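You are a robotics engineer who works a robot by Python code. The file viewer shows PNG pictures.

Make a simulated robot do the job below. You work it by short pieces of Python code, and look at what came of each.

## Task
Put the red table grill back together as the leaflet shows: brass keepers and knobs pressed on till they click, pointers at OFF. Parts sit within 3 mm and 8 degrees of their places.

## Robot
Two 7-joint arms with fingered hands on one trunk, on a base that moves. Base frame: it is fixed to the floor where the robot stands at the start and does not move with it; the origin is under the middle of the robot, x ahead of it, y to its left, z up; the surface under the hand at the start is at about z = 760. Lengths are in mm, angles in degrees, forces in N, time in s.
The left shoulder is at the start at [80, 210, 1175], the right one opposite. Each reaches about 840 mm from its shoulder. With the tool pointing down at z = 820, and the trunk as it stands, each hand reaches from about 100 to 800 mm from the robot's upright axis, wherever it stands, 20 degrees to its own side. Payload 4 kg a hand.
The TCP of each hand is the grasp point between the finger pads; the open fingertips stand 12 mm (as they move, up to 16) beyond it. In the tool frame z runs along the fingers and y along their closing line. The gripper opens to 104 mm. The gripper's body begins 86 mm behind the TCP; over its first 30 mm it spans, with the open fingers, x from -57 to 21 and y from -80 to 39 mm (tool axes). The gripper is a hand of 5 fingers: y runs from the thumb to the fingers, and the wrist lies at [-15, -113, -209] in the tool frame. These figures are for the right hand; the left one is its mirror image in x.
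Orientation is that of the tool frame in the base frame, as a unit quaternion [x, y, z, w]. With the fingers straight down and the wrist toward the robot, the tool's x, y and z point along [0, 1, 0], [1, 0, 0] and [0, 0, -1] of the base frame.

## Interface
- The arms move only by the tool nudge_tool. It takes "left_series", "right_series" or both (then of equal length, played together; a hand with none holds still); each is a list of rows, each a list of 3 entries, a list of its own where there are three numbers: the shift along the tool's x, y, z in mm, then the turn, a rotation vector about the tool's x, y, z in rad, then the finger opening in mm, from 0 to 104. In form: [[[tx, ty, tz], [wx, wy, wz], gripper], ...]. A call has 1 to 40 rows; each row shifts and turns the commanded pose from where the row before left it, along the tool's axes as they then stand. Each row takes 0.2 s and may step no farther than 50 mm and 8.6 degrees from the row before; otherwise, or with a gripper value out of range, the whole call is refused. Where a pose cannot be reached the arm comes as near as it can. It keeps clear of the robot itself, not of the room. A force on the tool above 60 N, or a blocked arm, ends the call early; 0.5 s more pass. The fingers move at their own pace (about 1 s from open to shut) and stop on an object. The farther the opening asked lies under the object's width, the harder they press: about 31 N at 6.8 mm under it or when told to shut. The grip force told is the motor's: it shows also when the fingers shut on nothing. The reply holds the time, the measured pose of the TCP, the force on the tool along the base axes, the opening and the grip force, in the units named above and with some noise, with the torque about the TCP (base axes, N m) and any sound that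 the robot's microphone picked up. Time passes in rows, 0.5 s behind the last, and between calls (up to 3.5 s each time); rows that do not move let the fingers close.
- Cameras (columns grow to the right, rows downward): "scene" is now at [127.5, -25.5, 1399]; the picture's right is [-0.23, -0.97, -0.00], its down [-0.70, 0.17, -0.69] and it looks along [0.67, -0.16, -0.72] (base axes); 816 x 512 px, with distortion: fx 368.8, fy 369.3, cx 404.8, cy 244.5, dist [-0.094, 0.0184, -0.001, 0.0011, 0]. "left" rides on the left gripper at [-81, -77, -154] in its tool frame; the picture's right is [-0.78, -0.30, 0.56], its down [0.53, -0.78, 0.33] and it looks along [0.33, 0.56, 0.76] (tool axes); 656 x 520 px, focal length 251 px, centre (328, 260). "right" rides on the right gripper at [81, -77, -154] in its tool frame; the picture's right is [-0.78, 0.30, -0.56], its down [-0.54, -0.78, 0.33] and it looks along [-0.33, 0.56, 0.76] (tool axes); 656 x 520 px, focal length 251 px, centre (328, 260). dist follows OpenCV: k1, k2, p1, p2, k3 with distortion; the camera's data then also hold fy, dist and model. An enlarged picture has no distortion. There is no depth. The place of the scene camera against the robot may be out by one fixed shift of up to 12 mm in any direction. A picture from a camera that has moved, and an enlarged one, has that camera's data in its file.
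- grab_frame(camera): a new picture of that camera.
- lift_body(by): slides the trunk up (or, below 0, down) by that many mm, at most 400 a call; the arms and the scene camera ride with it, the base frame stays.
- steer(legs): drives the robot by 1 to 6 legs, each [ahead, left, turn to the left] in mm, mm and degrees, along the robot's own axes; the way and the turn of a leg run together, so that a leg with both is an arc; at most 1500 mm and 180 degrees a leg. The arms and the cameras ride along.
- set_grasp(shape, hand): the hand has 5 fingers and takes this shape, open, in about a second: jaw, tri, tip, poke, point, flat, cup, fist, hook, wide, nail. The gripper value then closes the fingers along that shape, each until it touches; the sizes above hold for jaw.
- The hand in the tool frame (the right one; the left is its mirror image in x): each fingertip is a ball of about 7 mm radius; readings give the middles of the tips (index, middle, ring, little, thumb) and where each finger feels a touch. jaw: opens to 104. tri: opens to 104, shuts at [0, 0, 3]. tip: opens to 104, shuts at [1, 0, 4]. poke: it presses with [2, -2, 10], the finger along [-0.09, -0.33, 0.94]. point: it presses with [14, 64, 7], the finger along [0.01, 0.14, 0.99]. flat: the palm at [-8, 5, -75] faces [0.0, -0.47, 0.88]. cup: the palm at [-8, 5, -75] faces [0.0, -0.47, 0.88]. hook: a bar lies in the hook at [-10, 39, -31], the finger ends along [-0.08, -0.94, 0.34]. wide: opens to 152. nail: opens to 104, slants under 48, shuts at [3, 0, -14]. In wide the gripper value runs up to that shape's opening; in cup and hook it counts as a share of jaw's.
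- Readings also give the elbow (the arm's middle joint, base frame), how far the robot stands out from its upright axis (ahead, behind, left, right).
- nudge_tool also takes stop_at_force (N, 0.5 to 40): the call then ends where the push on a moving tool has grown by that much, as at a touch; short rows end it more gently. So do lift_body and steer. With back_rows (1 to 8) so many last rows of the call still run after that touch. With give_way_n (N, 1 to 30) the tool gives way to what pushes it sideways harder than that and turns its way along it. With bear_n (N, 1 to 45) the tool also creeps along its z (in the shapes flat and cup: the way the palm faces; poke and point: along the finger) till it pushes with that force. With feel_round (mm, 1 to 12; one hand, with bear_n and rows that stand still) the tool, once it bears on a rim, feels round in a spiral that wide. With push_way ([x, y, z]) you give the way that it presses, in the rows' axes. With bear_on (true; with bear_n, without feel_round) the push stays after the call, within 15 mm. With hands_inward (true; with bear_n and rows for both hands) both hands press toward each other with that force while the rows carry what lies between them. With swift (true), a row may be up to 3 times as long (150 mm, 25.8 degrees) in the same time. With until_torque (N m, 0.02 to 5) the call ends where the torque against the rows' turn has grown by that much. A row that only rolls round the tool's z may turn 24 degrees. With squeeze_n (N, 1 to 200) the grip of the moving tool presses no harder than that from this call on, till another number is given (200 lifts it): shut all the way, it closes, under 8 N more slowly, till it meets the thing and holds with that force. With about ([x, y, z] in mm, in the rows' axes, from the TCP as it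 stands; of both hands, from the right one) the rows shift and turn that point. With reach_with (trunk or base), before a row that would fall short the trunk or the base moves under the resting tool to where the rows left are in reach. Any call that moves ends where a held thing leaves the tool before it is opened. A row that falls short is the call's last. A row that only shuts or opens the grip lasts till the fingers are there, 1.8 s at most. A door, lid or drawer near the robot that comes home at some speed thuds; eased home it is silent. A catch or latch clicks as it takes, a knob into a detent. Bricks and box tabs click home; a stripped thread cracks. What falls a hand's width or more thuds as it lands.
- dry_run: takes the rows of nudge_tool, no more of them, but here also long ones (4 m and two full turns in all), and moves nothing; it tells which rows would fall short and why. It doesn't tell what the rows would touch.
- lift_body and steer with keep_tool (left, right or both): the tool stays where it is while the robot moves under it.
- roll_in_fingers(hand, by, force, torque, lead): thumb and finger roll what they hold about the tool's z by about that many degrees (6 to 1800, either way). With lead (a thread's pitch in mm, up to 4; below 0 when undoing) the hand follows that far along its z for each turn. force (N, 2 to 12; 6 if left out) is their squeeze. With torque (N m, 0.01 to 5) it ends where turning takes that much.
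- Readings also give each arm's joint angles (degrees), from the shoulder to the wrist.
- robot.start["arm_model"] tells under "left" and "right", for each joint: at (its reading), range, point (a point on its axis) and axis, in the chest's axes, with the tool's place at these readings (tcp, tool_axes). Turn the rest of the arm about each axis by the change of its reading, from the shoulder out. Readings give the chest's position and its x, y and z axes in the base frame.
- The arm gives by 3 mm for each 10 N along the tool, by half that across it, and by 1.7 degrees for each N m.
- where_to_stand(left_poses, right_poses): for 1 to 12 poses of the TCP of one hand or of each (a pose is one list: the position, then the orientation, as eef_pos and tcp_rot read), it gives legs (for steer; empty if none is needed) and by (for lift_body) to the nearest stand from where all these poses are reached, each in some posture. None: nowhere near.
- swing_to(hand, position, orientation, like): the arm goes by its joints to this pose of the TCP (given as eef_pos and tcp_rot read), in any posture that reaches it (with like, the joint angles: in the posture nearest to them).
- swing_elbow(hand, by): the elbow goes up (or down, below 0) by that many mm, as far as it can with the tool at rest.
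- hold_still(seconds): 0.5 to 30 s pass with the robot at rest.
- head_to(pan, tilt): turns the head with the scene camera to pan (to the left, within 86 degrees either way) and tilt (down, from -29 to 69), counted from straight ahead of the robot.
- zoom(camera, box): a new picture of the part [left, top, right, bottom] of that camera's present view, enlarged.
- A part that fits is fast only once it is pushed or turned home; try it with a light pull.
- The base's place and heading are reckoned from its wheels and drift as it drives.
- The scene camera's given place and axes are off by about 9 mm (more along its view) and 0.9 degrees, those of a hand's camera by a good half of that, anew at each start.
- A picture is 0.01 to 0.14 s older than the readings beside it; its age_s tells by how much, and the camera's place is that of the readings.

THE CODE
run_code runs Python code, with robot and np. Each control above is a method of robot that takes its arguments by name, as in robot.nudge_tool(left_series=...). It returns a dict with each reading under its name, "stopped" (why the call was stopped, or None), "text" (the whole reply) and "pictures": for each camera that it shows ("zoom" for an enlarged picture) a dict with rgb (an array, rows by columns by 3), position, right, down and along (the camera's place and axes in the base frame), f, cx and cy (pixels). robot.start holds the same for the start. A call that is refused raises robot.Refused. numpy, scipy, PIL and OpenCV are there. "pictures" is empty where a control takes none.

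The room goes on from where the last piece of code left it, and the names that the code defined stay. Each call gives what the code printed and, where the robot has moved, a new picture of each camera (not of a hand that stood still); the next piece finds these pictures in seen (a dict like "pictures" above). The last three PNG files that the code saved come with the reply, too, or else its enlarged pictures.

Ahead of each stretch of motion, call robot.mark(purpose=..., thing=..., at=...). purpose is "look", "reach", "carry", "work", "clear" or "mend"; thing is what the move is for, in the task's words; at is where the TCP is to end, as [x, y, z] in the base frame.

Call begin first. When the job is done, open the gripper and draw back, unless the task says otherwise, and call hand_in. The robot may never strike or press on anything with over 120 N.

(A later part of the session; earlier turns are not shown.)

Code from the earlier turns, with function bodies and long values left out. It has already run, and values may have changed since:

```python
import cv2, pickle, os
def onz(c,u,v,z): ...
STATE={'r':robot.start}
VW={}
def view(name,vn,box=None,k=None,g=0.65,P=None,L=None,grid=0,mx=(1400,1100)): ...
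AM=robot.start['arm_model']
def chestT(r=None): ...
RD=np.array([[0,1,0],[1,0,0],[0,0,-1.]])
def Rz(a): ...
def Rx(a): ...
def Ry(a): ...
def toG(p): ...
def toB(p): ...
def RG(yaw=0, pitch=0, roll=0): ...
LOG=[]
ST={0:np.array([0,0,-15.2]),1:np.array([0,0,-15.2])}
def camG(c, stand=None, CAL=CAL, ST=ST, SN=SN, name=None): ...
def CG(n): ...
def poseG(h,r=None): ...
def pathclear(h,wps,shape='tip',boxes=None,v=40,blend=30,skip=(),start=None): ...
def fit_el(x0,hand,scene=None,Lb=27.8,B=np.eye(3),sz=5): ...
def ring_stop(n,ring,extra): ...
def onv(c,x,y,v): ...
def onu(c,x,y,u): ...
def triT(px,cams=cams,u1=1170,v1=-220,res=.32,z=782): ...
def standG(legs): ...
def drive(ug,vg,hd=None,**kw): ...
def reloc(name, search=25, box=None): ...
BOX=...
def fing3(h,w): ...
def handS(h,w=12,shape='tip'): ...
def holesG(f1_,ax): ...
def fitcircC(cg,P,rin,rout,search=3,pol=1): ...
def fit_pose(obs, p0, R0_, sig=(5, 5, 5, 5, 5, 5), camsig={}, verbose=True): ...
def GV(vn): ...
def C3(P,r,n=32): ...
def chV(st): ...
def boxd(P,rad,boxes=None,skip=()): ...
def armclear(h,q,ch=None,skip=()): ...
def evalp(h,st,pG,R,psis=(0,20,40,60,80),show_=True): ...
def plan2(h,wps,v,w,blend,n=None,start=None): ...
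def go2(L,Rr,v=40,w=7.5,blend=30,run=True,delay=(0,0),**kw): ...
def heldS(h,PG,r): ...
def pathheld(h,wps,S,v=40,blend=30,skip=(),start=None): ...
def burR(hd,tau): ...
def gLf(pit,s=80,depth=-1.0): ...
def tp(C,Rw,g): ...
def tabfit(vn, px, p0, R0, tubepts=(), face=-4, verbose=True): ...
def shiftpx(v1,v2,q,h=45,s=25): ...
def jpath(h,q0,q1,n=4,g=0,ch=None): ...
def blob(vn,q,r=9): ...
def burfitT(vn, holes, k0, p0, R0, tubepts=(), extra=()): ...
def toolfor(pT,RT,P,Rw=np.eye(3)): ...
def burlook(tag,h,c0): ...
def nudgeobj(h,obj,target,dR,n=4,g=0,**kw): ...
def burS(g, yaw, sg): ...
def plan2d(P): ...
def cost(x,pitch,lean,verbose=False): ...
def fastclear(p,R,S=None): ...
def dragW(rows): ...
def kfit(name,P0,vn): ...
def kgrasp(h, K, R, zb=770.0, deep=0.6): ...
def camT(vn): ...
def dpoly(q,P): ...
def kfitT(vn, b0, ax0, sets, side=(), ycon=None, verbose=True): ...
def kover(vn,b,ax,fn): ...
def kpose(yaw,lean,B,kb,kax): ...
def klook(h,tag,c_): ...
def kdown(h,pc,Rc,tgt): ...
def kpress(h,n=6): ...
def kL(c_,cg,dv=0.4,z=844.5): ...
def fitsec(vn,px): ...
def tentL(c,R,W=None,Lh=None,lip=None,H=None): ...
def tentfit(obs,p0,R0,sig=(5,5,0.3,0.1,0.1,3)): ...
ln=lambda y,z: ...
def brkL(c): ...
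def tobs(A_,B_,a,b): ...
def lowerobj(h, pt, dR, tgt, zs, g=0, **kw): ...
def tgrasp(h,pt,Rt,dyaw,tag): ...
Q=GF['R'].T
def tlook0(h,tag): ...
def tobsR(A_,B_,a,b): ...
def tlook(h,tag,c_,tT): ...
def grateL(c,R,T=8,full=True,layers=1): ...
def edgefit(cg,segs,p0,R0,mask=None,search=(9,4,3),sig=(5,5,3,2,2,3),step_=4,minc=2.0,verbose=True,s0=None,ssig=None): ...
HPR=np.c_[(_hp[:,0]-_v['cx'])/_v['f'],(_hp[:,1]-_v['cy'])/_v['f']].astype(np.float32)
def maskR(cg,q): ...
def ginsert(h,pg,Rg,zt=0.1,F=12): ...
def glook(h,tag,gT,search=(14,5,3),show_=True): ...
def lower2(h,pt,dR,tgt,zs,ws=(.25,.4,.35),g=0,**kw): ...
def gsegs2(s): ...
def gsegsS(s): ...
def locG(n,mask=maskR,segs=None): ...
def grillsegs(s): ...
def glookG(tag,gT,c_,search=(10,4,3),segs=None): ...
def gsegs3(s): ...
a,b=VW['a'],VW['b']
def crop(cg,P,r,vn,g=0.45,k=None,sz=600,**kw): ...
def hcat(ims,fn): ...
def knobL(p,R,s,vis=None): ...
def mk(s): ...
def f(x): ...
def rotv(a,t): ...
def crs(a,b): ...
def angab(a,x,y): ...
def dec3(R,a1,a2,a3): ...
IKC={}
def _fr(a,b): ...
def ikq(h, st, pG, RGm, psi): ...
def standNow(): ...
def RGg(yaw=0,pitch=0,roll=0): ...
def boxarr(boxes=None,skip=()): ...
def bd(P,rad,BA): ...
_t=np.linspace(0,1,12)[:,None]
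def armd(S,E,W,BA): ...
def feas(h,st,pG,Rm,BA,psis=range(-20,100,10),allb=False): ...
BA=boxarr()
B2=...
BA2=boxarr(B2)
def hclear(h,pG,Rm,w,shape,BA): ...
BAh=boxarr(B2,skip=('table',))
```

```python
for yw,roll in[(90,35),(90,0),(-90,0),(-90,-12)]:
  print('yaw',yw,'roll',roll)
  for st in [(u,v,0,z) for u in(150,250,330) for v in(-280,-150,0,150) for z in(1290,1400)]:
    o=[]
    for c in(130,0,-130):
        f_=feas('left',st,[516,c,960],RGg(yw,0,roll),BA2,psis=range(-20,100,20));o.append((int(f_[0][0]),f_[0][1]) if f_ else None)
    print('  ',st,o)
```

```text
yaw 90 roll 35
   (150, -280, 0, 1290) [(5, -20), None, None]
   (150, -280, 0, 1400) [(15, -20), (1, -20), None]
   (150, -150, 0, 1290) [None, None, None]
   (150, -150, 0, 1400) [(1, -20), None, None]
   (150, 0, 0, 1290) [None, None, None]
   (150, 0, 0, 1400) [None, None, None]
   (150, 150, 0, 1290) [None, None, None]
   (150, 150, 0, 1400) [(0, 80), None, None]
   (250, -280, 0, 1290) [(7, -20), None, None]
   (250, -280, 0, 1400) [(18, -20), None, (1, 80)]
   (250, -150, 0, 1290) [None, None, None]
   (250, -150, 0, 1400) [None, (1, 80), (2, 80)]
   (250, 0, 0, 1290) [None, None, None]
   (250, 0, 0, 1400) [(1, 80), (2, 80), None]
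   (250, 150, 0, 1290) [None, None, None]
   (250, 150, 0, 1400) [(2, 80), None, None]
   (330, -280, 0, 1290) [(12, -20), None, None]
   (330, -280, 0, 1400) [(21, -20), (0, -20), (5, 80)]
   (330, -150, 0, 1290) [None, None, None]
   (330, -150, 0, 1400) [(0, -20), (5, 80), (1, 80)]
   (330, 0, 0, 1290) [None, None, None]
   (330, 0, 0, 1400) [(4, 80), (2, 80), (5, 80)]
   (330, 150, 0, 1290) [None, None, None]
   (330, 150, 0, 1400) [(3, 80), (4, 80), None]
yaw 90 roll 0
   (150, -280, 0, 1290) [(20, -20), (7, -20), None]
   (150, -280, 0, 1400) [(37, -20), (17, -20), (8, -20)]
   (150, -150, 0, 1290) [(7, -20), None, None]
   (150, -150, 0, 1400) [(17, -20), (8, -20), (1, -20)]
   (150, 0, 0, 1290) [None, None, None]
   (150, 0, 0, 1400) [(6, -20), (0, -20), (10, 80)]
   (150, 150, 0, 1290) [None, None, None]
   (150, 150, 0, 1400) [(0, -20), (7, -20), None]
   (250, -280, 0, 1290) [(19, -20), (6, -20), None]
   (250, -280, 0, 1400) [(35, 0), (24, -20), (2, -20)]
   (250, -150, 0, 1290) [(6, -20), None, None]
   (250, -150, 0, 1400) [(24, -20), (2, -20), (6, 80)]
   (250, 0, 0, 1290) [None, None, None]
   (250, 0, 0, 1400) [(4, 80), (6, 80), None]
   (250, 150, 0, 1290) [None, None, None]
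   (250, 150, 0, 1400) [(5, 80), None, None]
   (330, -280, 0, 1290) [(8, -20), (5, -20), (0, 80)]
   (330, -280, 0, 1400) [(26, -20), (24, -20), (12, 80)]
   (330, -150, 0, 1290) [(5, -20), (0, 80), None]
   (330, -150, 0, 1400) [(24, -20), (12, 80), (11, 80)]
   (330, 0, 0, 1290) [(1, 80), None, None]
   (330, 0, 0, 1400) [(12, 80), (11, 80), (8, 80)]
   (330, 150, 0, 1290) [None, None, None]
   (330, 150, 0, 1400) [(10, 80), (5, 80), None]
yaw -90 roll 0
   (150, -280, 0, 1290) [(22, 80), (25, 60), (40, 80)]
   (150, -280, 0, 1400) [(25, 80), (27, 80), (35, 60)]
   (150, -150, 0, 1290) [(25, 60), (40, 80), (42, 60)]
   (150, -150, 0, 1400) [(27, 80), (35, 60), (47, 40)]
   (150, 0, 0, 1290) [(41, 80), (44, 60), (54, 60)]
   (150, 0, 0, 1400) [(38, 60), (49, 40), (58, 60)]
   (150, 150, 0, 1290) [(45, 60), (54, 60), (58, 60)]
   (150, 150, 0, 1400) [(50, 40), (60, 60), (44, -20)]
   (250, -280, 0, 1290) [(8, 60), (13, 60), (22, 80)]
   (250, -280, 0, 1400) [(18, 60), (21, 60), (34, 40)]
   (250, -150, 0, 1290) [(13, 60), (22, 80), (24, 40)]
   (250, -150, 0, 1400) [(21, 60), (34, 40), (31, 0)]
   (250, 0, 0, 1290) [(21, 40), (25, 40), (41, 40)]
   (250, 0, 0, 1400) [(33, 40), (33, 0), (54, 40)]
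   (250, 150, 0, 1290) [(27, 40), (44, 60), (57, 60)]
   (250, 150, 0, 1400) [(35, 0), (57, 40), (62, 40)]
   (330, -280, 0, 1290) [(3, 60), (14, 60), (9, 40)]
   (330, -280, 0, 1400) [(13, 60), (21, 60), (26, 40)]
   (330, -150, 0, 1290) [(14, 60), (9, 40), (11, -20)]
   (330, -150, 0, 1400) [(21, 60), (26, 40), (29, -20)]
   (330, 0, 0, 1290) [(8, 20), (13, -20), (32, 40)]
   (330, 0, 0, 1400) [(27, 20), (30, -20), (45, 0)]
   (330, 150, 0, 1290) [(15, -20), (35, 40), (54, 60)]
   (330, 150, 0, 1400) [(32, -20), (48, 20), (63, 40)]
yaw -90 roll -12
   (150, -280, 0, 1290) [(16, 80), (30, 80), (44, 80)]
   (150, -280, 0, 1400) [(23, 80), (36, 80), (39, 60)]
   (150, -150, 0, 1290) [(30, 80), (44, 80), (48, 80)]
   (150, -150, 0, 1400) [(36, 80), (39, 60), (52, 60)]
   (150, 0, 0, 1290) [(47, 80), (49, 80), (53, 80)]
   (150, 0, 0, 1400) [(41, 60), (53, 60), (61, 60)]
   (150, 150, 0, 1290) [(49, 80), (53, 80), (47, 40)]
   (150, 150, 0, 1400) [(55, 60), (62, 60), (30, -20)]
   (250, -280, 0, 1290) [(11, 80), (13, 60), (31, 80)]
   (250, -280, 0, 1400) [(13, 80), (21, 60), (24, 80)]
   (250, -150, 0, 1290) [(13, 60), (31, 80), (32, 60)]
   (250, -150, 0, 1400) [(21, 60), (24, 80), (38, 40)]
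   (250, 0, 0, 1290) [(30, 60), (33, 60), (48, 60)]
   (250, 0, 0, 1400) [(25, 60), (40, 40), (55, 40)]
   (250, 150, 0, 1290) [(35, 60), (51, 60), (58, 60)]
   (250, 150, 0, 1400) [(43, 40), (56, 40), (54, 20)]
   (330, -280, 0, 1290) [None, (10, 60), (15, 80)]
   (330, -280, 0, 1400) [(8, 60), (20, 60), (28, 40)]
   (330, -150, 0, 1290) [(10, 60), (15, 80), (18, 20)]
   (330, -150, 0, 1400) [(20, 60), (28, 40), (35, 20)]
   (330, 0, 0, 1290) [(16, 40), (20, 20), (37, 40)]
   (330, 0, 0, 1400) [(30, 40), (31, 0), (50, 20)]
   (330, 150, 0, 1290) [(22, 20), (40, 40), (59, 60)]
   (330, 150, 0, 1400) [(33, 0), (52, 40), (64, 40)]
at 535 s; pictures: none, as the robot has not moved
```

```python
print(STATE['r']['stands out'],STATE['r']['trunk travel left (down, up)'])
for st in [(u,v,0,z) for u in(200,280,350) for v in(-200,-280,-380) for z in(1400,1455)]:
    f_=feas('left',st,[516,130,960],RGg(90,0,35),BA2,psis=range(-20,100,10))
    g_=feas('right',st,[516,-130,960],RGg(90,0,0),BA2,psis=range(-20,100,10))
    print(st,[(a[1],int(a[0])) for a in sorted(f_,key=lambda a:a[1])],f_[0][2] if f_ else None,'| R',g_[0][:3] if g_ else None)
for st in[(448,200,0,1290),(448,250,0,1290),(448,280,0,1290),(400,280,0,1290)]:
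    for roll,pitch in[(0,0),(10,0),(-10,0),(0,8)]:
        f_=feas('right',st,[729.4,605.1,787],RGg(22.6,pitch,roll),BA2);print(st,roll,pitch,f_[:1])
```

```text
[452.0, 270.0, 613.0, 292.0] [-678.0, 162.0]
(200, -200, 0, 1400) [(-20, 6), (-10, 1), (90, 3)] [-41, 19, 56, 80, -63, -109, 56] | R (np.float64(53.0), 40, [34, 31, -93, 94, 50, -60, -34])
(200, -200, 0, 1455) [(-20, 12), (-10, 8), (0, 4), (10, 0), (70, 2), (80, 5), (90, 10)] [-38, 18, 54, 70, -59, -103, 64] | R (np.float64(57.0), 30, [35, 21, -90, 85, 47, -57, -46])
(200, -280, 0, 1400) [(-20, 16), (-10, 10), (0, 5), (10, 1), (80, 2), (90, 6)] [-24, 20, 52, 78, -65, -99, 47] | R (np.float64(60.0), 50, [9, 40, -87, 83, 52, -52, -20])
(200, -280, 0, 1455) [(-20, 22), (-10, 17), (0, 13), (10, 9), (20, 6), (30, 4), (40, 3), (50, 3), (60, 4), (70, 6), (80, 9), (90, 13)] [-21, 19, 50, 68, -63, -93, 56] | R (np.float64(67.0), 40, [6, 30, -79, 74, 49, -48, -31])
(200, -380, 0, 1400) [(-20, 27), (-10, 22), (0, 17), (10, 13), (20, 10), (30, 7), (40, 6), (50, 5), (60, 6), (70, 7), (80, 10), (90, 13)] [2, 26, 41, 69, -66, -88, 40] | R (np.float64(63.0), 40, [-22, 40, -61, 65, 47, -52, -21])
(200, -380, 0, 1455) [(-20, 32), (-10, 28), (0, 24), (10, 21), (20, 18), (30, 16), (40, 14), (50, 14), (60, 14), (70, 15), (80, 17), (90, 20)] [5, 25, 39, 59, -65, -83, 48] | R (np.float64(53.0), 0, [-54, 29, 0, 55, 26, -55, -46])
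(280, -200, 0, 1400) [(-20, 8), (-20, 8), (-10, 1), (-10, 1), (90, 4)] [-92, 15, 106, 96, -62, -107, 54] | R (np.float64(42.0), 0, [-42, -7, -1, 105, 27, -73, -49])
(280, -200, 0, 1455) [(-20, 14), (-20, 13), (-10, 8), (0, 3), (70, 1), (80, 5), (90, 10)] [86, -13, -71, 86, -58, -101, 62] | R (np.float64(51.0), 0, [-42, -8, -1, 96, 29, -64, -54])
(280, -280, 0, 1400) [(-20, 20), (-10, 13), (0, 8), (10, 3), (10, 3), (80, 0), (80, 0), (90, 5), (90, 0)] [-65, 14, 96, 94, -64, -95, 43] | R (np.float64(53.0), 30, [13, 23, -87, 94, 33, -59, -16])
(280, -280, 0, 1455) [(-20, 26), (-10, 20), (0, 15), (10, 10), (10, 0), (20, 7), (20, 6), (30, 4), (30, 4), (40, 2), (40, 2), (50, 2), (50, 2), (60, 3), (60, 3), (70, 5), (70, 5), (80, 7), (80, 3), (90, 11)] [-66, 13, 99, 84, -62, -89, 51] | R (np.float64(62.0), 20, [13, 14, -82, 85, 31, -53, -28])
(280, -380, 0, 1400) [(-20, 32), (-10, 26), (0, 21), (10, 16), (20, 12), (20, 12), (30, 8), (30, 8), (40, 6), (40, 6), (50, 5), (50, 5), (60, 5), (60, 5), (70, 6), (70, 6), (80, 9), (80, 9), (90, 12), (90, 3)] [-18, 17, 66, 85, -64, -83, 32] | R (np.float64(66.0), 50, [-19, 42, -79, 76, 40, -49, 2])
(280, -380, 0, 1455) [(-20, 38), (-10, 32), (0, 27), (10, 23), (20, 19), (20, 13), (30, 17), (30, 15), (40, 14), (40, 14), (50, 13), (50, 13), (60, 13), (60, 13), (70, 14), (70, 14), (80, 16), (80, 12), (90, 18), (90, 9)] [-16, 15, 66, 75, -64, -77, 41] | R (np.float64(64.0), 20, [-36, 24, -42, 66, 28, -50, -21])
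(350, -200, 0, 1400) [(-20, 11), (-10, 4), (90, 5)] [49, -22, -34, 107, -59, -104, 55] | R (np.float64(35.0), -20, [-8, -22, -37, 112, 16, -70, -53])
(350, -200, 0, 1455) [(-20, 17), (-10, 11), (0, 6), (10, 2), (70, 2), (70, 2), (80, 6), (90, 7)] [47, -21, -31, 96, -56, -98, 63] | R (np.float64(45.0), -10, [-32, -18, -19, 102, 22, -58, -49])
(350, -280, 0, 1400) [(-20, 26), (-20, 5), (-10, 20), (0, 13), (10, 8), (20, 3), (80, 1), (80, 1), (90, 5), (90, 4)] [78, -19, -41, 104, -62, -89, 40] | R (np.float64(46.0), -20, [24, -15, -78, 101, 9, -68, -41])
(350, -280, 0, 1455) [(-20, 31), (-20, 3), (-10, 26), (0, 20), (10, 15), (20, 11), (30, 8), (40, 5), (50, 4), (60, 4), (60, 1), (70, 5), (70, 5), (80, 8), (80, 8), (90, 10), (90, 10)] [76, -18, -38, 94, -61, -83, 48] | R (np.float64(56.0), -10, [5, -8, -64, 91, 14, -57, -37])
(350, -380, 0, 1400) [(-20, 39), (-10, 33), (0, 27), (10, 22), (20, 17), (30, 13), (40, 11), (50, 9), (60, 8), (70, 8), (80, 10), (80, 2), (90, 7), (90, 4)] [-47, 15, 104, 95, -61, -76, 25] | R (np.float64(62.0), 50, [-23, 40, -85, 82, 30, -51, 17])
(350, -380, 0, 1455) [(-20, 40), (-10, 35), (0, 34), (10, 29), (20, 25), (30, 21), (40, 18), (50, 17), (60, 16), (70, 16), (80, 15), (80, 4), (90, 10), (90, 9)] [-48, 13, 107, 85, -62, -70, 34] | R (np.float64(70.0), 40, [-26, 31, -77, 73, 25, -45, 8])
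(448, 200, 0, 1290) 0 0 []
(448, 200, 0, 1290) 10 0 []
(448, 200, 0, 1290) -10 0 []
(448, 200, 0, 1290) 0 8 []
(448, 250, 0, 1290) 0 0 [(np.float64(8.0), -20, [-80, 56, 21, 10, -59, -49, 77], (135.9, 'front'))]
(448, 250, 0, 1290) 10 0 [(np.float64(26.0), -10, [-80, 44, 12, 28, -41, -45, 72], (82.2, 'front'))]
(448, 250, 0, 1290) -10 0 []
(448, 250, 0, 1290) 0 8 [(np.float64(13.0), -20, [-84, 51, 22, 15, -70, -49, 85], (115.5, 'front'))]
(448, 280, 0, 1290) 0 0 [(np.float64(28.0), 0, [-78, 44, 0, 30, -36, -56, 71], (87.8, 'front'))]
(448, 280, 0, 1290) 10 0 [(np.float64(39.0), 20, [-64, 38, -28, 41, -17, -53, 78], (59.9, 'wallL'))]
(448, 280, 0, 1290) -10 0 [(np.float64(7.0), -20, [-82, 56, 21, 9, -62, -57, 74], (153.2, 'front'))]
(448, 280, 0, 1290) 0 8 [(np.float64(30.0), 10, [-76, 41, -13, 32, -39, -57, 82], (73.8, 'front'))]
(400, 280, 0, 1290) 0 0 [(np.float64(21.0), -20, [-78, 49, 23, 23, -53, -48, 64], (113.6, 'front'))]
(400, 280, 0, 1290) 10 0 [(np.float64(33.0), -10, [-74, 40, 13, 35, -36, -44, 61], (72.2, 'front'))]
(400, 280, 0, 1290) -10 0 []
(400, 280, 0, 1290) 0 8 [(np.float64(25.0), -20, [-81, 45, 24, 27, -64, -46, 73], (94.4, 'front'))]
at 535 s; pictures: none, as the robot has not moved
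```

```python
RK=dict(L=214.0,W=35.0,H=93.5)
def rackL(p,R,k=RK):
    # origin: middle of the wire plane (axes of the long wires); x along the length
    L=[np.array([[-k['L'],y,0],[k['L'],y,0]]) for y in np.linspace(-k['W'],k['W'],4)]
    L+=[np.array([[a*k['L'],b*k['W'],3],[a*k['L'],b*k['W'],3-k['H']]]) for a in(1,-1) for b in(1,-1)]
    L+=[np.array([[x,-k['W'],-3],[x,k['W'],-3]]) for x in(-k['L'],0,k['L'])]
    return [p+x@R.T for x in L]
def rackS(k=RK):
    S=[]
    for l in rackL(np.zeros(3),np.eye(3),k):
        n=int(np.linalg.norm(l[1]-l[0])/12)+2;S+=[[*x,4] for x in np.linspace(l[0],l[1],n)]
    return np.array(S)
ob=[(b,[-214,35,3],(179,1293),.5,'s'),(b,[-214,-35,3],(427,1301),.5,'s'),(b,[214,35,3],(787,116),.5,'s'),(b,[214,-35,3],(972,122),.5,'s'),
    (VW['c0'] if 0 else a,[214,-35,3],(733,656),.7,'l'),(a,[214,35,3],(680,707),.7,'l'),(a,[214,-35,-89],(788,701),1,'l'),(a,[214,35,-89],(741,749),1,'l'),
    (b,[-214,35,-88],(415,1358),1,'s'),(b,[-214,-35,-88],(635,1366),1,'s')]
pr,Rr=fit_pose(ob,np.array([915.7,370,850.5]),Rz(-1.5),sig=(5,5,1,.1,.1,3),camsig={'s':1.0,'l':0.7})
view(CG('S135'),'x',g=0.45,L=rackL(pr,Rr),mx=(1100,1300));view(CG('L135'),'y',box=[800,750,1500,1560],g=0.6,L=rackL(pr,Rr),mx=(1100,1300));hcat([VW['x']['img'],VW['y']['img']],'c')
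for z in(1302,1400,1455):
    for nm,p,Rm in[('pick',[916,370,848],RGg(88.5)),('mid',[770,300,1040],RGg(55)),('hover',[773,0,1030],RGg(0)),('place',[773,0,985],RGg(0))]:
        f_=feas('left',(448,-185,0,z),p,Rm,BA);print(z,nm,[(a_[1],int(a_[0]),a_[2][0],a_[2][1]) for a_ in sorted(f_,key=lambda a:a[1])])
wl=[([890,345,985],RG(45,8,0),85),([916,370,915],RG(88.5),92)]
print(robot.dry_run(left_series=plan2('left',wl,35,7,30))['text'])
```

```text
pose [915.72 369.56 850.58] ypr [-1.57 -0.06 -0.02] sd [0.96 0.87 0.79 0.1  0.11 0.11] camshift [ 0.07  0.04  0.75 -0.03 -0.03 -0.28] maxres 2.0
1302 pick [(-20, 50, 14, 34), (-10, 47, 22, 32), (0, 44, 32, 31), (10, 41, 41, 32), (20, 40, 50, 34), (30, 38, 56, 37), (40, 38, 61, 41), (50, 38, 64, 45), (60, 39, 66, 50), (70, 40, 66, 55), (80, 41, 66, 60), (90, 41, 65, 65)]
1302 mid [(-20, 16, 5, 25), (-10, 14, 22, 20), (0, 13, 49, 17), (10, 13, 76, 20), (20, 14, 93, 26), (20, 14, -87, -26), (30, 16, -78, -33), (30, 5, 102, 33), (40, 18, -73, -41), (50, 16, -70, -50), (60, 8, -69, -58)]
1302 hover [(-20, 3, 68, -20), (-10, 3, 49, -12), (0, 3, -6, -7), (10, 3, -61, -12), (20, 3, 101, 20), (20, 3, -79, -20), (30, 3, 93, 29), (30, 3, -87, -29), (40, 3, 87, 38), (40, 3, -93, -38), (50, 3, 83, 47), (50, 3, -97, -47), (60, 3, 79, 56), (60, 3, -101, -56), (70, 3, 76, 65), (70, 1, -104, -65), (80, 3, 72, 74), (90, 3, 68, 83)]
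1302 place [(-20, 8, 43, -25), (-10, 8, 22, -20), (0, 8, -6, -18), (10, 8, -34, -20), (20, 8, -54, -25), (30, 8, -69, -32), (40, 8, -79, -39), (40, 6, 101, 39), (50, 8, 93, 47), (50, 8, -87, -47), (60, 8, 86, 54), (60, 8, -94, -54), (70, 8, 80, 62), (70, 4, -100, -62), (80, 8, 74, 70), (90, 8, 69, 77)]
1400 pick [(-20, 35, 21, 35), (-10, 35, 26, 34), (0, 35, 32, 33), (10, 35, 38, 34), (20, 35, 43, 35), (30, 35, 47, 37), (40, 35, 51, 39), (50, 35, 53, 42), (60, 35, 55, 45), (70, 35, 56, 48), (80, 35, 56, 51), (90, 35, 55, 54)]
1400 mid [(-20, 33, -29, 17), (-10, 33, -25, 9), (0, 33, 53, 2), (10, 33, -58, -9), (20, 33, -54, -17), (30, 33, -54, -26), (40, 32, -56, -34), (50, 24, -58, -42), (60, 16, -61, -50), (70, 8, -64, -58)]
1400 hover [(-20, 15, 33, -30), (-10, 15, 15, -27), (0, 15, -6, -26), (10, 15, -26, -27), (20, 15, -44, -30), (30, 15, -58, -35), (40, 15, -70, -40), (50, 15, -80, -46), (50, 7, 100, 46), (60, 13, -89, -53), (60, 11, 91, 53), (70, 12, 83, 59), (70, 7, -97, -59), (80, 11, 76, 66), (80, 0, -104, -66), (90, 9, 69, 72)]
1400 place [(-20, 23, 29, -32), (-10, 23, 12, -30), (0, 23, -5, -29), (10, 23, -23, -30), (20, 23, -40, -32), (30, 23, -54, -36), (40, 23, -67, -40), (50, 21, -77, -45), (50, 3, 103, 45), (60, 15, -87, -51), (60, 5, 93, 51), (70, 10, -95, -56), (70, 5, 85, 56), (80, 5, 76, 62), (80, 3, -104, -62), (90, 3, 69, 67)]
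1455 pick [(-20, 12, 28, 41), (-10, 12, 30, 41), (0, 12, 32, 41), (10, 12, 34, 41), (20, 12, 35, 41), (30, 12, 37, 42), (40, 12, 38, 43), (50, 12, 39, 44), (60, 12, 40, 45), (70, 12, 41, 46), (80, 12, 41, 47), (90, 12, 41, 48)]
1455 mid [(-20, 40, -45, 16), (-10, 35, -58, 8), (0, 40, 45, -3), (10, 40, -26, -8), (20, 40, -38, -16), (30, 40, -44, -24), (40, 34, -49, -32), (50, 27, -54, -39), (60, 19, -58, -47), (70, 12, -62, -54), (80, 5, -67, -61)]
1455 hover [(-20, 25, 28, -32), (-10, 25, 12, -30), (0, 25, -5, -29), (10, 25, -23, -30), (20, 25, -39, -33), (30, 25, -54, -36), (40, 25, -66, -40), (50, 21, -77, -45), (50, 2, 103, 45), (60, 16, -86, -50), (60, 4, 94, 50), (70, 10, -95, -56), (70, 4, 85, 56), (80, 4, 76, 61), (80, 3, -104, -61), (90, 2, 69, 66)]
1455 place [(-20, 33, 27, -32), (-10, 33, 11, -30), (0, 33, -5, -30), (10, 33, -22, -31), (20, 33, -38, -32), (30, 31, -52, -35), (40, 27, -64, -39), (50, 23, -76, -43), (60, 18, -86, -48), (70, 12, -95, -52), (80, 4, -103, -57)]
left hand would fall short: row 17, 18 (row 17: joint 1 at its end (1 is at the shoulder); short by 4.0 mm and 2.0 degrees; another posture of the arm reaches the last pose; with reach_with the robot looks for a place from which the rows are in reach)
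left fingertips at the last pose, as now bent (base frame): [[988.0, 73.0, 913.0], [971.0, 78.0, 914.0], [942.0, 35.0, 972.0], [930.0, 36.0, 977.0], [957.0, -7.0, 914.0]]
at 535 s; pictures: scene, x.png, y.png
```

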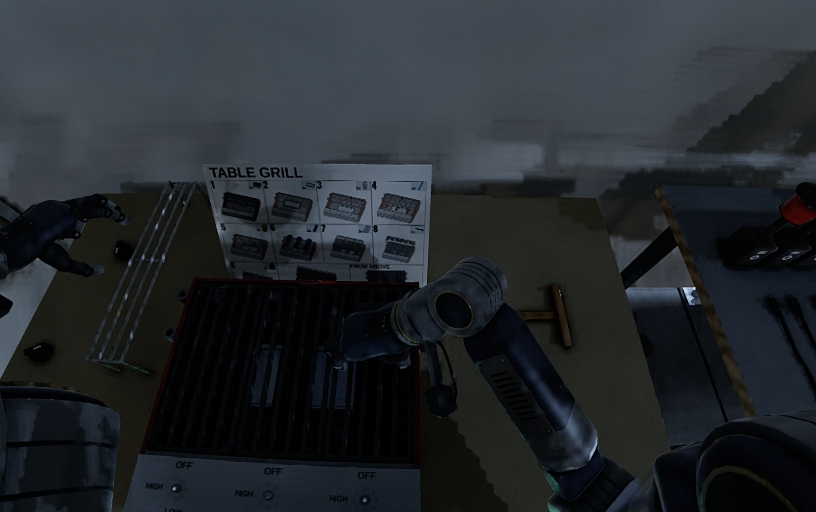

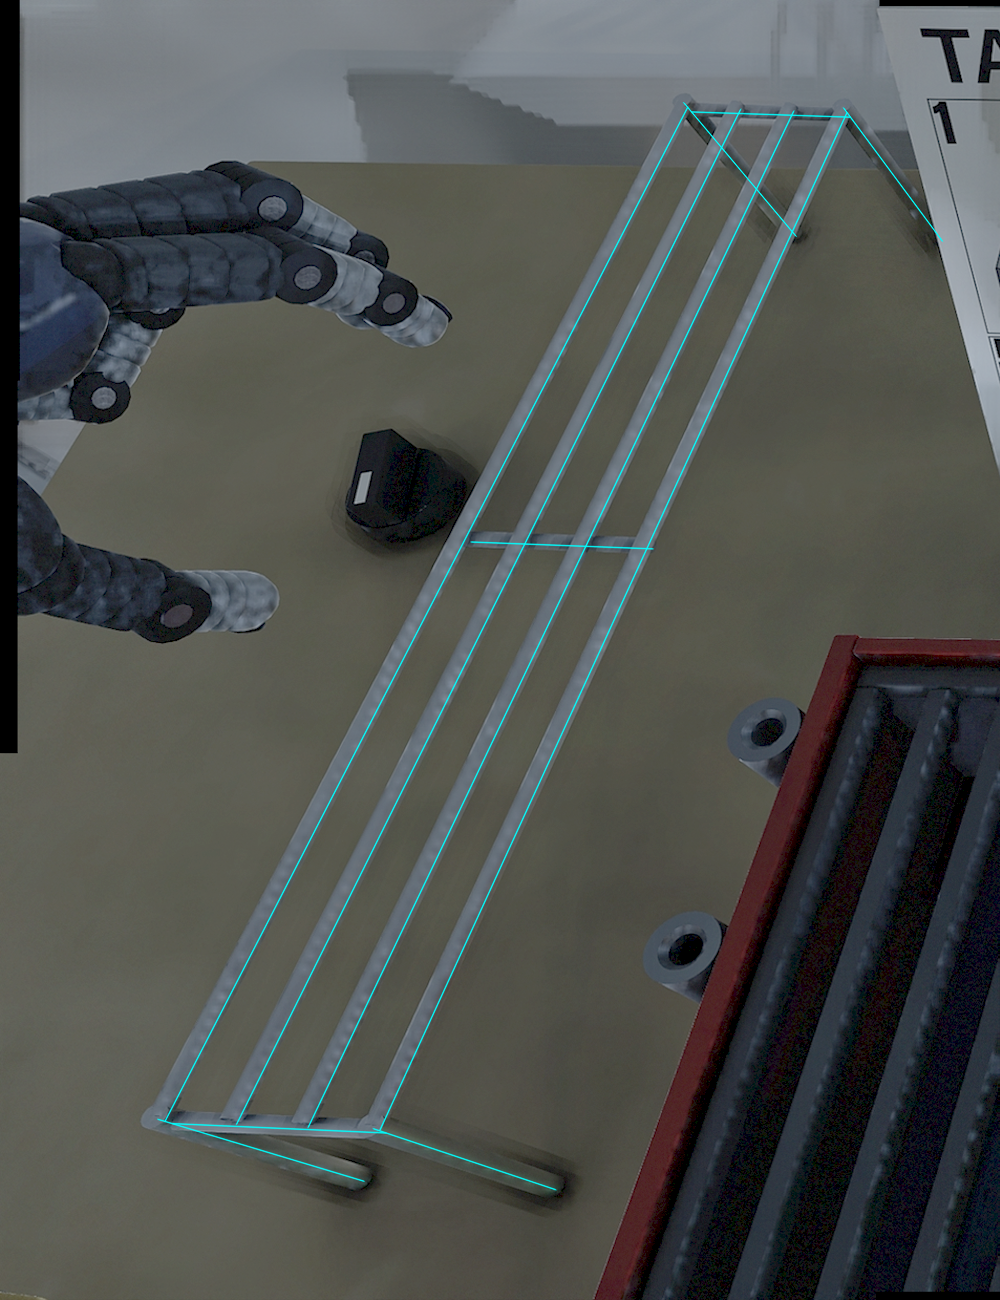

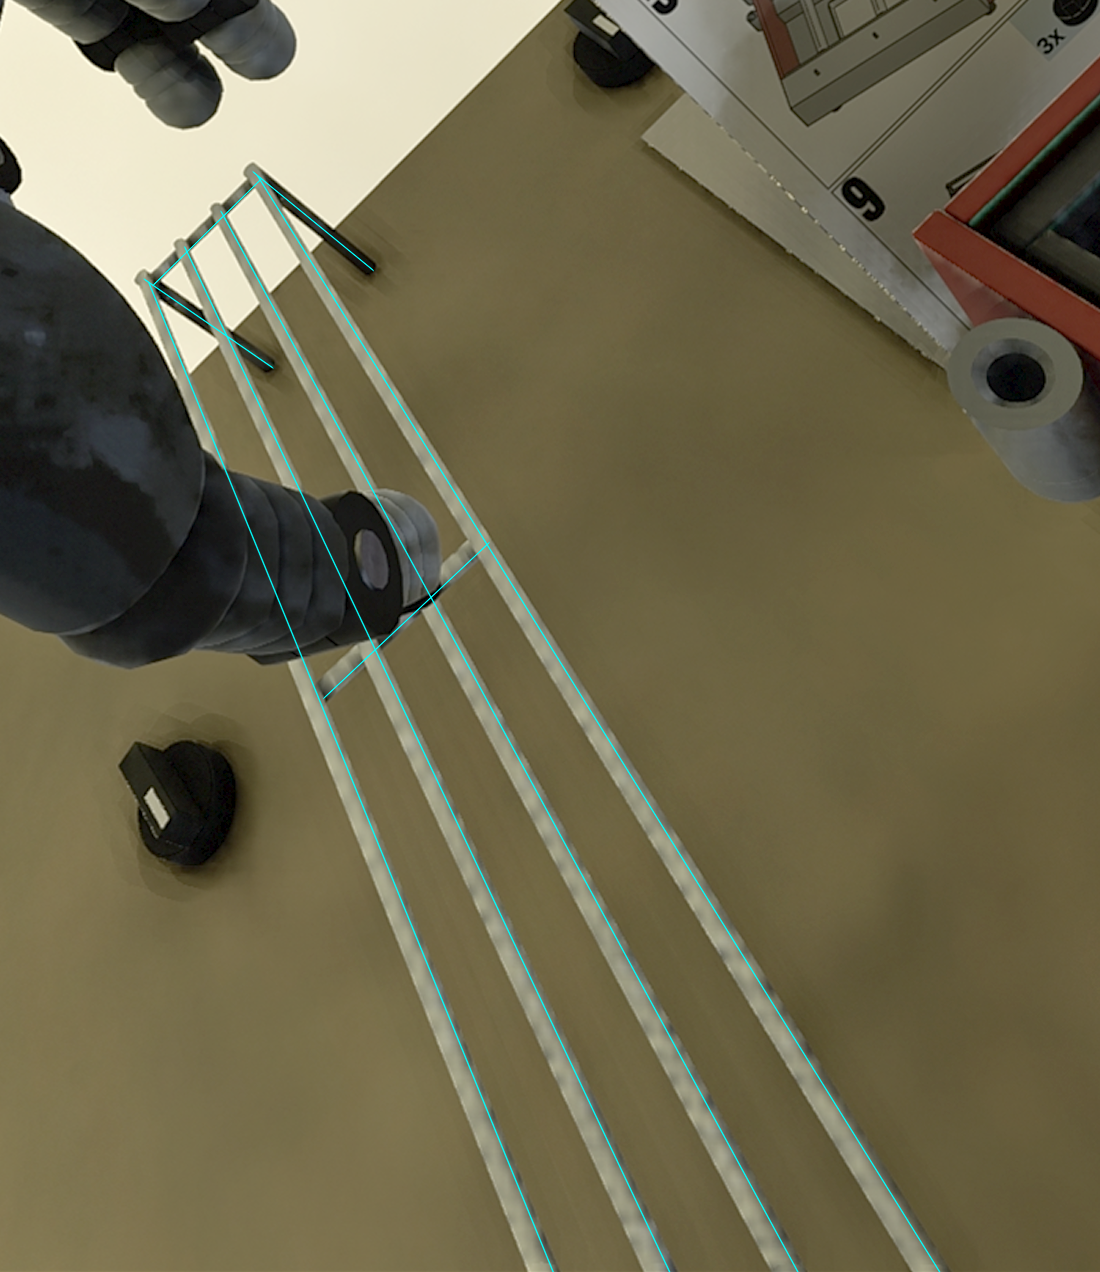

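```python
for v_ in(80,130,180):
  for z,nm,p,Rm in[(1302,'pick',[916,370,848],RGg(-91.5)),(1420,'up',[916,370,966],RGg(-91.5)),(1420,'mid',[820,220,1045],RGg(-45)),(1420,'hover',[773,0,1030],RGg(0)),(1420,'place',[773,0,985],RGg(0))]:
        f_=feas('left',(448,v_,0,z),p,Rm,BA);print(v_,nm,[(a_[1],int(a_[0]),a_[2][0],a_[2][1]) for a_ in sorted(f_,key=lambda a:a[1]) if a_[1]%20==0])
  for roll in(30,35,40):
    f_=feas('left',(448,v_,0,1290),[1112.5,171,787],RGg(-92,0,roll),BA2);print(v_,'knob3',roll,[(a_[1],int(a_[0])) for a_ in sorted(f_,key=lambda a:a[1]) if a_[1]%20==0])
print([ (k,np.round(v,1)) for k,v in ST.items()][-3:])
print([l[:300] for l in LOG if 'robot x' in l and ('bump' in l or 'crawl' in l)][:3])
```

```text
80 pick [(-20, 6, 10, 36), (0, 10, 25, 34), (20, 16, 41, 36), (40, 25, 51, 43), (60, 34, 56, 51), (80, 43, 57, 60)]
80 up [(-20, 6, 10, 36), (0, 10, 25, 34), (20, 16, 41, 36), (40, 25, 51, 43), (60, 34, 56, 51), (80, 43, 57, 60)]
80 mid [(-20, 22, 84, -17), (-20, 11, -96, 17), (0, 28, 3, -5), (20, 30, -75, -17), (20, 2, 105, 17), (40, 18, -89, -33), (40, 16, 91, 33), (60, 25, 82, 49), (60, 9, -98, -49), (80, 28, 73, 65), (80, 0, -107, -65)]
80 hover [(-20, 32, 62, -19), (0, 24, -65, 10), (20, 17, -11, 19), (40, 14, -2, 34), (60, 16, -3, 49), (80, 21, -7, 64)]
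80 place [(-20, 40, 56, -17), (0, 31, -65, 7), (20, 25, -5, 17), (40, 22, 1, 31), (60, 22, -2, 46), (80, 26, -8, 59)]
80 knob3 30 [(-20, 13), (0, 13), (20, 13), (40, 13), (60, 13), (80, 13)]
80 knob3 35 [(-20, 11), (0, 20), (20, 20), (40, 20), (60, 20), (80, 20)]
80 knob3 40 [(-20, 2), (0, 19), (20, 25), (40, 25), (60, 25), (80, 24)]
130 pick [(-20, 8, 0, 33), (0, 12, 19, 30), (20, 19, 38, 33), (40, 28, 50, 40), (60, 38, 54, 50), (80, 48, 54, 60)]
130 up [(-20, 8, 0, 33), (0, 12, 19, 30), (20, 19, 38, 33), (40, 28, 50, 40), (60, 38, 54, 50), (80, 48, 54, 60)]
130 mid [(-20, 28, 72, -17), (0, 30, -9, -5), (20, 19, -88, -17), (20, 15, 92, 17), (40, 29, 78, 33), (40, 5, -102, -33), (60, 30, 69, 49), (80, 29, 60, 65)]
130 hover [(-20, 15, 76, -24), (-20, 3, -104, 24), (0, 23, -68, 18), (20, 17, -32, 24), (40, 15, -18, 36), (60, 16, -15, 50), (80, 22, -17, 64)]
130 place [(-20, 19, 74, -22), (-20, 1, -106, 22), (0, 30, -68, 15), (20, 24, -29, 21), (40, 22, -17, 34), (60, 22, -15, 47), (80, 27, -18, 60)]
130 knob3 30 [(-20, 10), (0, 10), (20, 10), (40, 10), (60, 10), (80, 10)]
130 knob3 35 [(-20, 18), (0, 18), (20, 18), (40, 18), (60, 18), (80, 18)]
130 knob3 40 [(-20, 21), (0, 23), (20, 23), (40, 23), (60, 23), (80, 23)]
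180 pick [(-20, 10, -9, 30), (0, 15, 13, 27), (20, 22, 34, 30), (40, 32, 46, 39), (60, 42, 51, 49), (80, 47, 50, 60)]
180 up [(-20, 10, -9, 30), (0, 15, 13, 27), (20, 22, 34, 30), (40, 32, 46, 39), (60, 42, 51, 49), (80, 47, 50, 60)]
180 mid [(-20, 32, 68, -17), (0, 32, -22, -2), (20, 32, 72, 17), (40, 32, 62, 33), (60, 32, 54, 49), (80, 30, 47, 65)]
180 hover [(-20, 11, -96, 31), (-20, 5, 84, -31), (0, 24, -71, 26), (20, 19, -45, 30), (40, 17, -32, 40), (60, 18, -27, 52), (80, 23, -27, 65)]
180 place [(-20, 11, -96, 28), (-20, 6, 84, -28), (0, 31, -71, 24), (20, 26, -45, 28), (40, 23, -32, 38), (60, 24, -28, 49), (80, 29, -29, 61)]
180 knob3 30 [(-20, 1), (0, 1), (20, 1), (40, 1), (60, 1), (80, 1)]
180 knob3 35 [(-20, 12), (0, 12), (20, 12), (40, 12), (60, 12), (80, 12)]
180 knob3 40 [(-20, 18), (0, 18), (20, 18), (40, 18), (60, 18), (80, 18)]
[(3, array([  -9. , -106.2,  -13.8])), (4, array([  -7.8, -105. ,  -13.8])), (5, array([  -7.5, -110.2,  -13.5]))]
[]
at 535 s; pictures: none, as the robot has not moved
```

```python
sh=np.array([0,-315,0])
for via in [[(790,430,985),-55],[(760,400,965),-55],[(730,400,980),-50],[(850,470,980),-55]]:
    wl=[(np.array(via[0])+sh,RG(via[1],5,0),85),(np.array([916,370,900])+sh,RG(-91.5),92),(np.array([916,370,848])+sh,RG(-91.5),92)]
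    print(via,robot.dry_run(left_series=plan2('left',wl,35,7,50))['text'].split('\n')[0])
cs=CG('S135');sc=robot.grab_frame(camera='scene')['pictures']['scene'];sc['cam']='scene';scg=camG(sc,max(ST))
for z in(760,900): print(z,[onz(scg,*q,z).round() for q in[(660,190),(810,490),(800,200)]])
def campx(h,pG,Rm,P):
    s=1 if h=='right' else -1;c=np.array(pG)+Rm@[81*s,-77,-154];A=np.array([[-.78,.30*s,-.56*s],[-.54*s,-.78,.33],[-.33*s,.56,.76]]);X=(np.atleast_2d(P)-c)@Rm@A.T;x=X[:,:2]/X[:,2:]
    return [((a*251+[328,260]).round().tolist(),int(d),bool(cv2.pointPolygonTest(HPR,(float(a[0]*s),float(a[1])),False)>=0)) for a,d in zip(x,X[:,2])]
SOCK=np.array([[738,-213,925],[808,-213.7,925],[738,213,925],[808,213.7,925]])
for p,yw in[((740,-320,1090),50),((780,-320,1080),70),((800,-330,1080),90),((720,-320,1070),25)]: print(p,yw,campx('right',p,RGg(yw),SOCK))
print(campx('left',(773,0,1030),RGg(0),SOCK))
```

```text
[(790, 430, 985), -55] left hand would fall short: row 11, 12, 13, 14 (row 11: joint 1 at its end (1 is at the shoulder); short by 5.0 mm and 1.0 degrees; another posture of the arm reaches the last pose; with reach_with the robot looks for a place from which the rows are in reach)
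[(760, 400, 965), -55] left hand would fall short: row 13, 14, 15 (row 13: joint 1 at its end (1 is at the shoulder); short by 27.0 mm and 6.0 degrees; another posture of the arm reaches the last pose; with reach_with the robot looks for a place from which the rows are in reach)
[(730, 400, 980), -50] left hand would fall short: row 14, 15, 16 (row 14: joint 1 at its end (1 is at the shoulder); short by 27.0 mm and 6.0 degrees; another posture of the arm reaches the last pose; with reach_with the robot looks for a place from which the rows are in reach)
[(850, 470, 980), -55] left hand would fall short: row 11, 12, 13, 14 (row 11: joint 1 at its end (1 is at the shoulder); short by 17.0 mm and 4.0 degrees; another posture of the arm reaches the last pose; with reach_with the robot looks for a place from which the rows are in reach)
760 [array([1205., -872.,  760.]), array([ 501., -923.,  760.]), array([ 1183., -1298.,   760.])]
900 [array([1083., -742.,  900.]), array([ 512., -783.,  900.]), array([ 1066., -1088.,   900.])]
(740, -320, 1090) 50 [([236.0, 251.0], 334, False), ([283.0, 248.0], 377, False), ([188.0, 16.0], 426, False), ([230.0, 35.0], 469, False)]
(780, -320, 1080) 70 [([236.0, 243.0], 327, False), ([285.0, 256.0], 362, False), ([271.0, 54.0], 503, False), ([302.0, 75.0], 539, False)]
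(800, -330, 1080) 90 [([256.0, 232.0], 349, False), ([297.0, 259.0], 372, False), ([340.0, 102.0], 588, False), ([362.0, 123.0], 611, False)]
(720, -320, 1070) 25 [([218.0, 248.0], 302, False), ([263.0, 226.0], 347, False), ([-18.0, -71.0], 275, False), ([64.0, -51.0], 320, False)]
[([662.0, 234.0], 176, False), ([578.0, 174.0], 215, False), ([251.0, 427.0], 317, False), ([245.0, 371.0], 356, True)]
at 535 s; pictures: scene
```

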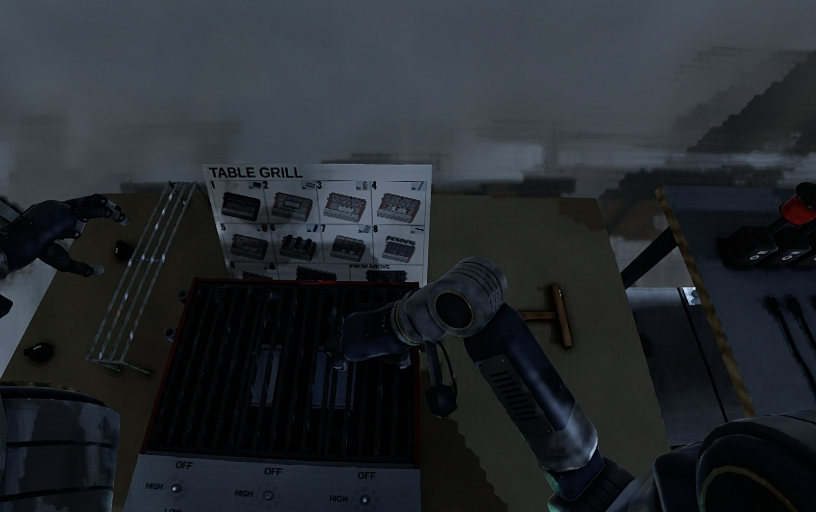

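```python
import re
print(LOG[-1])
prev=None
for i,l in enumerate(LOG):
    m=re.search(r'left_joint angles[^\[]*\[([^\]]*)\]',l);t=re.search(r'clock[^0-9]*([0-9.]+)',l);pp=re.search(r'left_eef_pos[^\[]*\[([^\]]*)\]',l)
    if m:
        q=np.array([float(x) for x in m.group(1).split(',')])
        if prev is None or np.abs(q-prev).max()>25: print(i,t and t.group(1),q.round(0),pp and toG([float(x) for x in pp.group(1).split(',')]).round(0))
        prev=q
```

```text
clock: 534.6
left_eef_pos: [879.2, -23.6, 1039.8]
left_tcp_rot: [0.868, 0.464, 0.081, 0.155]
left_contact_force: [0.2, 0.5, 0.6]
left_wrist_torque: [0.0, 0.01, 0.04]
left_grip_width: 72.4
left_gripper_force: 0.1
left_shape: tri
left_fingertips: [[-8.9, 42.5, 4.0], [8.1, 41.9, 3.5], [25.2, -7.0, -54.7], [37.2, -8.8, -61.6], [0.0, -43.0, 2.4]]
left_joint angles: [-75.6, -40.1, 124.6, 91.9, 83.5, -80.8, -54.8]
left_elbow: [489.7, -22.9, 1064.5]
right_eef_pos: [642.2, -398.3, 937.8]
right_tcp_rot: [0.121, 0.993, 0.008, -0.014]
right_contact_force: [0.0, 0.1, -0.3]
right_wrist_torque: [0.0, 0.01, -0.02]
right_grip_width: 77.5
right_gripper_force: 0.0
right_shape: tri
right_fingertips: [[8.1, 45.2, 3.5], [-9.2, 45.9, 4.1], [-24.2, -5.9, -61.7], [-37.1, -7.2, -66.5], [0.3, -45.8, 2.8]]
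right_joint angles: [-4.7, -0.2, -33.5, 114.6, 29.3, -89.7, -44.5]
right_elbow: [392.5, -627.9, 1004.5]
right joints allow a turn about the tool's z of: [100.0, -190.0]
trunk travel left (down, up): [-678.0, 162.0]
robot x, y, heading: [381.6, -397.4, -13.6]
stands out: [452.0, 270.0, 613.0, 292.0]
chest position: [385.3, -394.9, 1302.5]
chest axes: [[0.9718, -0.2358, -0.0012], [0.2358, 0.9718, -0.0013], [0.0015, 0.001, 1.0]]
head pan, tilt: [0.1, 58.0]
0 9.6 [ -60.   67.   71.  133.  -50. -101.  -56.] [ 615.  221. 1110.]
1 13.2 [-20. -18.  56. 108.  37. -68. -38.] [560. 394. 866.]
4 21.0 [-62.  19.  32.  84. -30. -68.  33.] [693.  -3. 871.]
7 27.0 [-58.  21.  34. 112. -31. -94.  22.] [ 664.   95. 1001.]
8 32.4 [-54. -29. 111.  68.  73. -53. -19.] [519. 614. 832.]
12 46.4 [-29.  16.  -3.  79. -42. -71. 122.] [774.  91. 888.]
15 52.1 [-34.  16.  -1.  98. -46. -87. 111.] [741. 100. 985.]
16 56.9 [ 39.  28.  67.  62.  27. -73. -43.] [561. 614. 811.]
20 64.8 [-26.   5.  -8. 116. -43. -91. 104.] [ 680.  146. 1010.]
21 68.4 [-18.   8.  -7.  89. -25. -70.  43.] [697. 122. 843.]
25 78.6 [ -21.   57.   17.   16.  -28. -112.  148.] [702. 136. 841.]
28 86.5 [-18.  10. -14.  81. -39. -73.  40.] [700. 148. 826.]
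34 96.5 [-42.  30. -11.  58. -50. -77. 143.] [771. -38. 889.]
37 106.2 [-69. -32. 109.  56.  90. -38. -22.] [599. 613. 809.]
41 115.3 [-52.  40.  -1.  43. -52. -62. 136.] [ 776. -158.  894.]
44 125.7 [  22.   42.  -14.   74.   51. -115.  -82.] [712. 229. 991.]
46 154.6 [  10.   46.  -17.   30.   51.  -83. -105.] [994. 251. 805.]
50 163.2 [ 29. -22. -39. 117.  24. -93. -80.] [685. 131. 879.]
54 172.1 [  68.    4.   -5.  127.   64. -102.  -51.] [ 804.  439. 1058.]
65 198.8 [  32.   23.  -33.   85.  106.  -89. -106.] [ 892.  141. 1216.]
69 209.7 [ -9.  20. -61.  72.  28. -63. -26.] [712.  -2. 887.]
73 219.2 [ 55.  24.  -2. 109.  44. -88. -35.] [ 901.  561. 1212.]
120 331.4 [ 20.  43. -10.  34.  26. -40.  -6.] [1120.  447.  806.]
124 344.0 [ -35.   24.  -39.   54.  -10. -103.  161.] [802. 129. 884.]
134 365.7 [ -1.  44.  46.  48. -64. -65.  67.] [996. 605. 971.]
139 396.0 [-49.  -6.  20. 123.  35. -95. -51.] [696. 133. 952.]
143 408.4 [ -97.  -44.   95.   58.   83.  -87. -117.] [795. 520. 791.]
147 419.9 [-90.  12.  43. 108.  16. -88. -41.] [691.   1. 950.]
151 431.8 [-76. -40. 125.  92.  84. -81. -55.] [ 842.  612. 1040.]
at 535 s; pictures: none, as the robot has not moved
```

```python
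sh=np.array([0,-315,-98])
def S_(wl): return [(np.array(p)+sh,R,g) for p,R,g in wl]
st=(448,130,0,1400)
for nm,p,Rm in[('pre',[916,370,900],RGg(88.5)),('pick',[916,370,849],RGg(88.5)),('up',[860,370,990],RGg(88.5)),('mid',[775,280,1045],RGg(55)),('hover',[773,0,1030],RGg(0)),('place',[773,0,985],RGg(0))]:
    f_=feas('left',st,p,Rm,BA);print(nm,[(a_[1],int(a_[0]),a_[2][0],a_[2][1]) for a_ in sorted(f_,key=lambda a:a[1]) if a_[1]%20==0])
wl=[((870,430,1000),RG(45,5),85),((916,370,900),RG(88.5),92),((916,370,849),RG(88.5),92)]
w2=[((905,370,900),RG(88.5),92),((800,350,1040),RG(75),92),((770,250,1045),RG(40),92),((773,0,1040),RG(0),92),((773,0,985),RG(0),92)]
print(robot.dry_run(left_series=plan2('left',S_(wl),35,7,50))['text'].split('\n')[0])
rows=plan2('left',S_(wl+w2),50,8.5,50);print(len(rows))
rows=plan2('left',S_(wl+w2),60,12,50);print(len(rows),robot.dry_run(left_series=rows)['text'].split('\n')[0])
wr=[((712,-165,972),RG(88),77),((780,-635,982),RG(70),77)]
print(pathclear('right',wr,'tri'),robot.dry_run(right_series=plan2('right',wr,40,7,40))['text'].split('\n')[0])
```

```text
pre [(-20, 29, -41, 23), (0, 21, -13, 19), (20, 16, 15, 24), (40, 15, 28, 33), (60, 16, 31, 44), (80, 22, 29, 54)]
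pick [(-20, 36, -36, 23), (0, 29, -13, 20), (20, 25, 11, 24), (40, 24, 23, 31), (60, 25, 26, 40), (80, 29, 24, 49)]
up [(-20, 15, -62, 20), (0, 5, -15, 12), (80, 7, 39, 62)]
mid [(-20, 14, 46, -17), (0, 1, -41, -3), (80, 0, 28, 66)]
hover [(-20, 14, 77, -25), (-20, 4, -103, 25), (0, 20, -68, 19), (20, 14, -33, 25), (40, 12, -19, 38), (60, 13, -16, 52), (80, 19, -17, 66)]
place [(-20, 18, 74, -23), (-20, 1, -106, 23), (0, 27, -68, 16), (20, 21, -30, 22), (40, 18, -17, 35), (60, 20, -15, 48), (80, 24, -18, 62)]
every row is in reach
31
24 left hand would fall short: row 10, 11, 12, 13, 17, 18, 19, 20, 21, 22, 23, 24 (row 10: the arm would meet the other arm; short by 35.0 mm and 12.0 degrees; the last pose is in reach with the trunk moved by 100.0 mm; with reach_with the robot looks for a place from which the rows are in reach)
((7.8, 'g-130', [-0.0, -46.0, 3.0]), [700.0, -132.0, 941.0]) every row is in reach
at 535 s; pictures: scene
```

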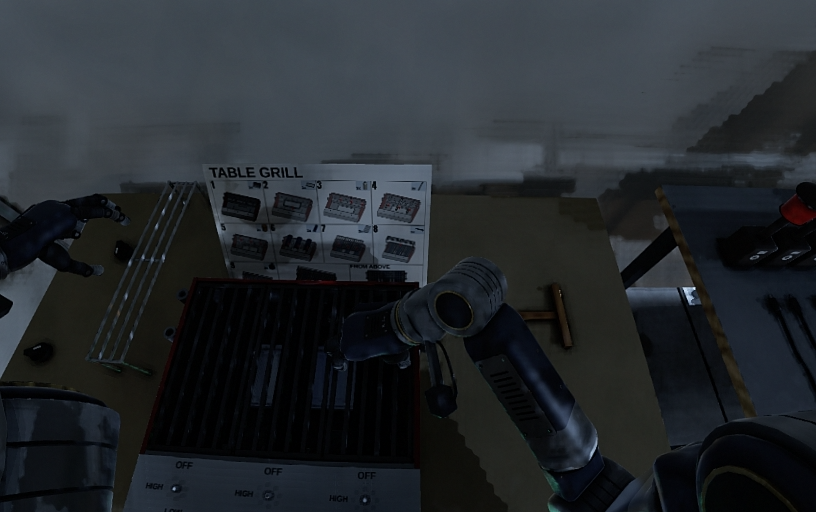

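```python
PS=[('pick',[916,370,849],88.5),('up',[870,365,1000],85),('m1',[800,330,1032],70),('m2',[775,230,1032],40),('m3',[773,110,1032],15),('hover',[773,0,1030],0),('place',[773,0,985],0)]
for v_ in(-20,30,80,130):
  for z in(1400,1450):
    o=[]
    for nm,p,yw in PS:
        f_=feas('left',(448,v_,0,z),p,RGg(yw),BA,psis=(-10,0,20,40));d={}
        for a_ in f_: d.setdefault(a_[1],int(a_[0]))
        o.append(nm+str([d.get(k) for k in(-10,0,20,40)]))
    print(v_,z,*o)
RS=rackS();RS_t=RS.copy()
# rack in the tool: x along tool x, top wires 1.5 mm above the TCP
RS_t[:,:3]=RS[:,:3]@np.diag([1,-1,-1.])+[0,0,-1.5]
w2=[((912,370,885),RG(88.5),0),((860,365,1005),RG(85),0),((800,330,1034),RG(70),0),((775,230,1034),RG(40),0),((773,110,1034),RG(15),0),((773,0,1034),RG(0),0)]
s0=(toB([916,370,849]),RG(88.5))
print(pathheld('left',w2,RS_t,start=s0,skip=('rack','table')),pathheld('left',w2,RS_t,start=s0,skip=[k for k in BOX if not k.startswith('leaf')]),pathclear('left',[(a_[0],a_[1],76) for a_ in w2],'tri',start=s0,skip=('rack',)))
```

```text
-20 1400 pick[46, 43, 38, 36] up[25, 21, 14, 11] m1[27, 22, 15, 11] m2[18, 18, 18, 18] m3[19, 19, 19, 18] hover[29, 26, 19, 16] place[35, 35, 21, 24]
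-20 1450 pick[41, 41, 41, 41] up[33, 28, 22, 19] m1[36, 31, 24, 20] m2[26, 26, 26, 26] m3[27, 27, 27, 9] hover[36, 36, 20, 25] place[43, 43, 13, 23]
30 1400 pick[41, 38, 33, 31] up[20, 15, 8, 5] m1[21, 16, 7, 3] m2[20, 20, 14, 9] m3[25, 22, 14, 10] hover[27, 22, 15, 12] place[35, 31, 24, 20]
30 1450 pick[42, 42, 42, 40] up[28, 23, 16, 13] m1[30, 25, 17, 12] m2[28, 28, 24, 11] m3[32, 32, 9, 19] hover[36, 31, 25, 21] place[43, 39, 32, 28]
80 1400 pick[37, 33, 29, 27] up[15, 10, 3, 0] m1[14, 8, None, None] m2[19, 13, 5, 0] m3[22, 17, 9, 5] hover[9, 21, 14, 11] place[15, 28, 21, 18]
80 1450 pick[42, 42, 38, 36] up[22, 18, 11, 8] m1[22, 17, 9, 5] m2[28, 23, 14, 9] m3[30, 26, 18, 14] hover[16, 29, 22, 19] place[23, 36, 30, 26]
130 1400 pick[33, 29, 25, 24] up[10, 5, None, None] m1[7, 2, None, None] m2[13, 7, None, None] m3[19, 13, 6, 2] hover[19, 20, 14, 12] place[17, 27, 21, 18]
130 1450 pick[39, 38, 35, 34] up[17, 13, 6, 4] m1[15, 10, 2, None] m2[21, 15, 7, 3] m3[27, 22, 14, 11] hover[16, 28, 22, 19] place[15, 35, 29, 26]
((-7.3, 'leaf18'), [785.0, 269.0, 1034.0]) ((-7.3, 'leaf18'), [785.0, 269.0, 1034.0]) ((65.6, 'leaf24', [-86.0, -86.0, -166.0]), [915.0, 370.0, 854.0])
at 535 s; pictures: none, as the robot has not moved
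```

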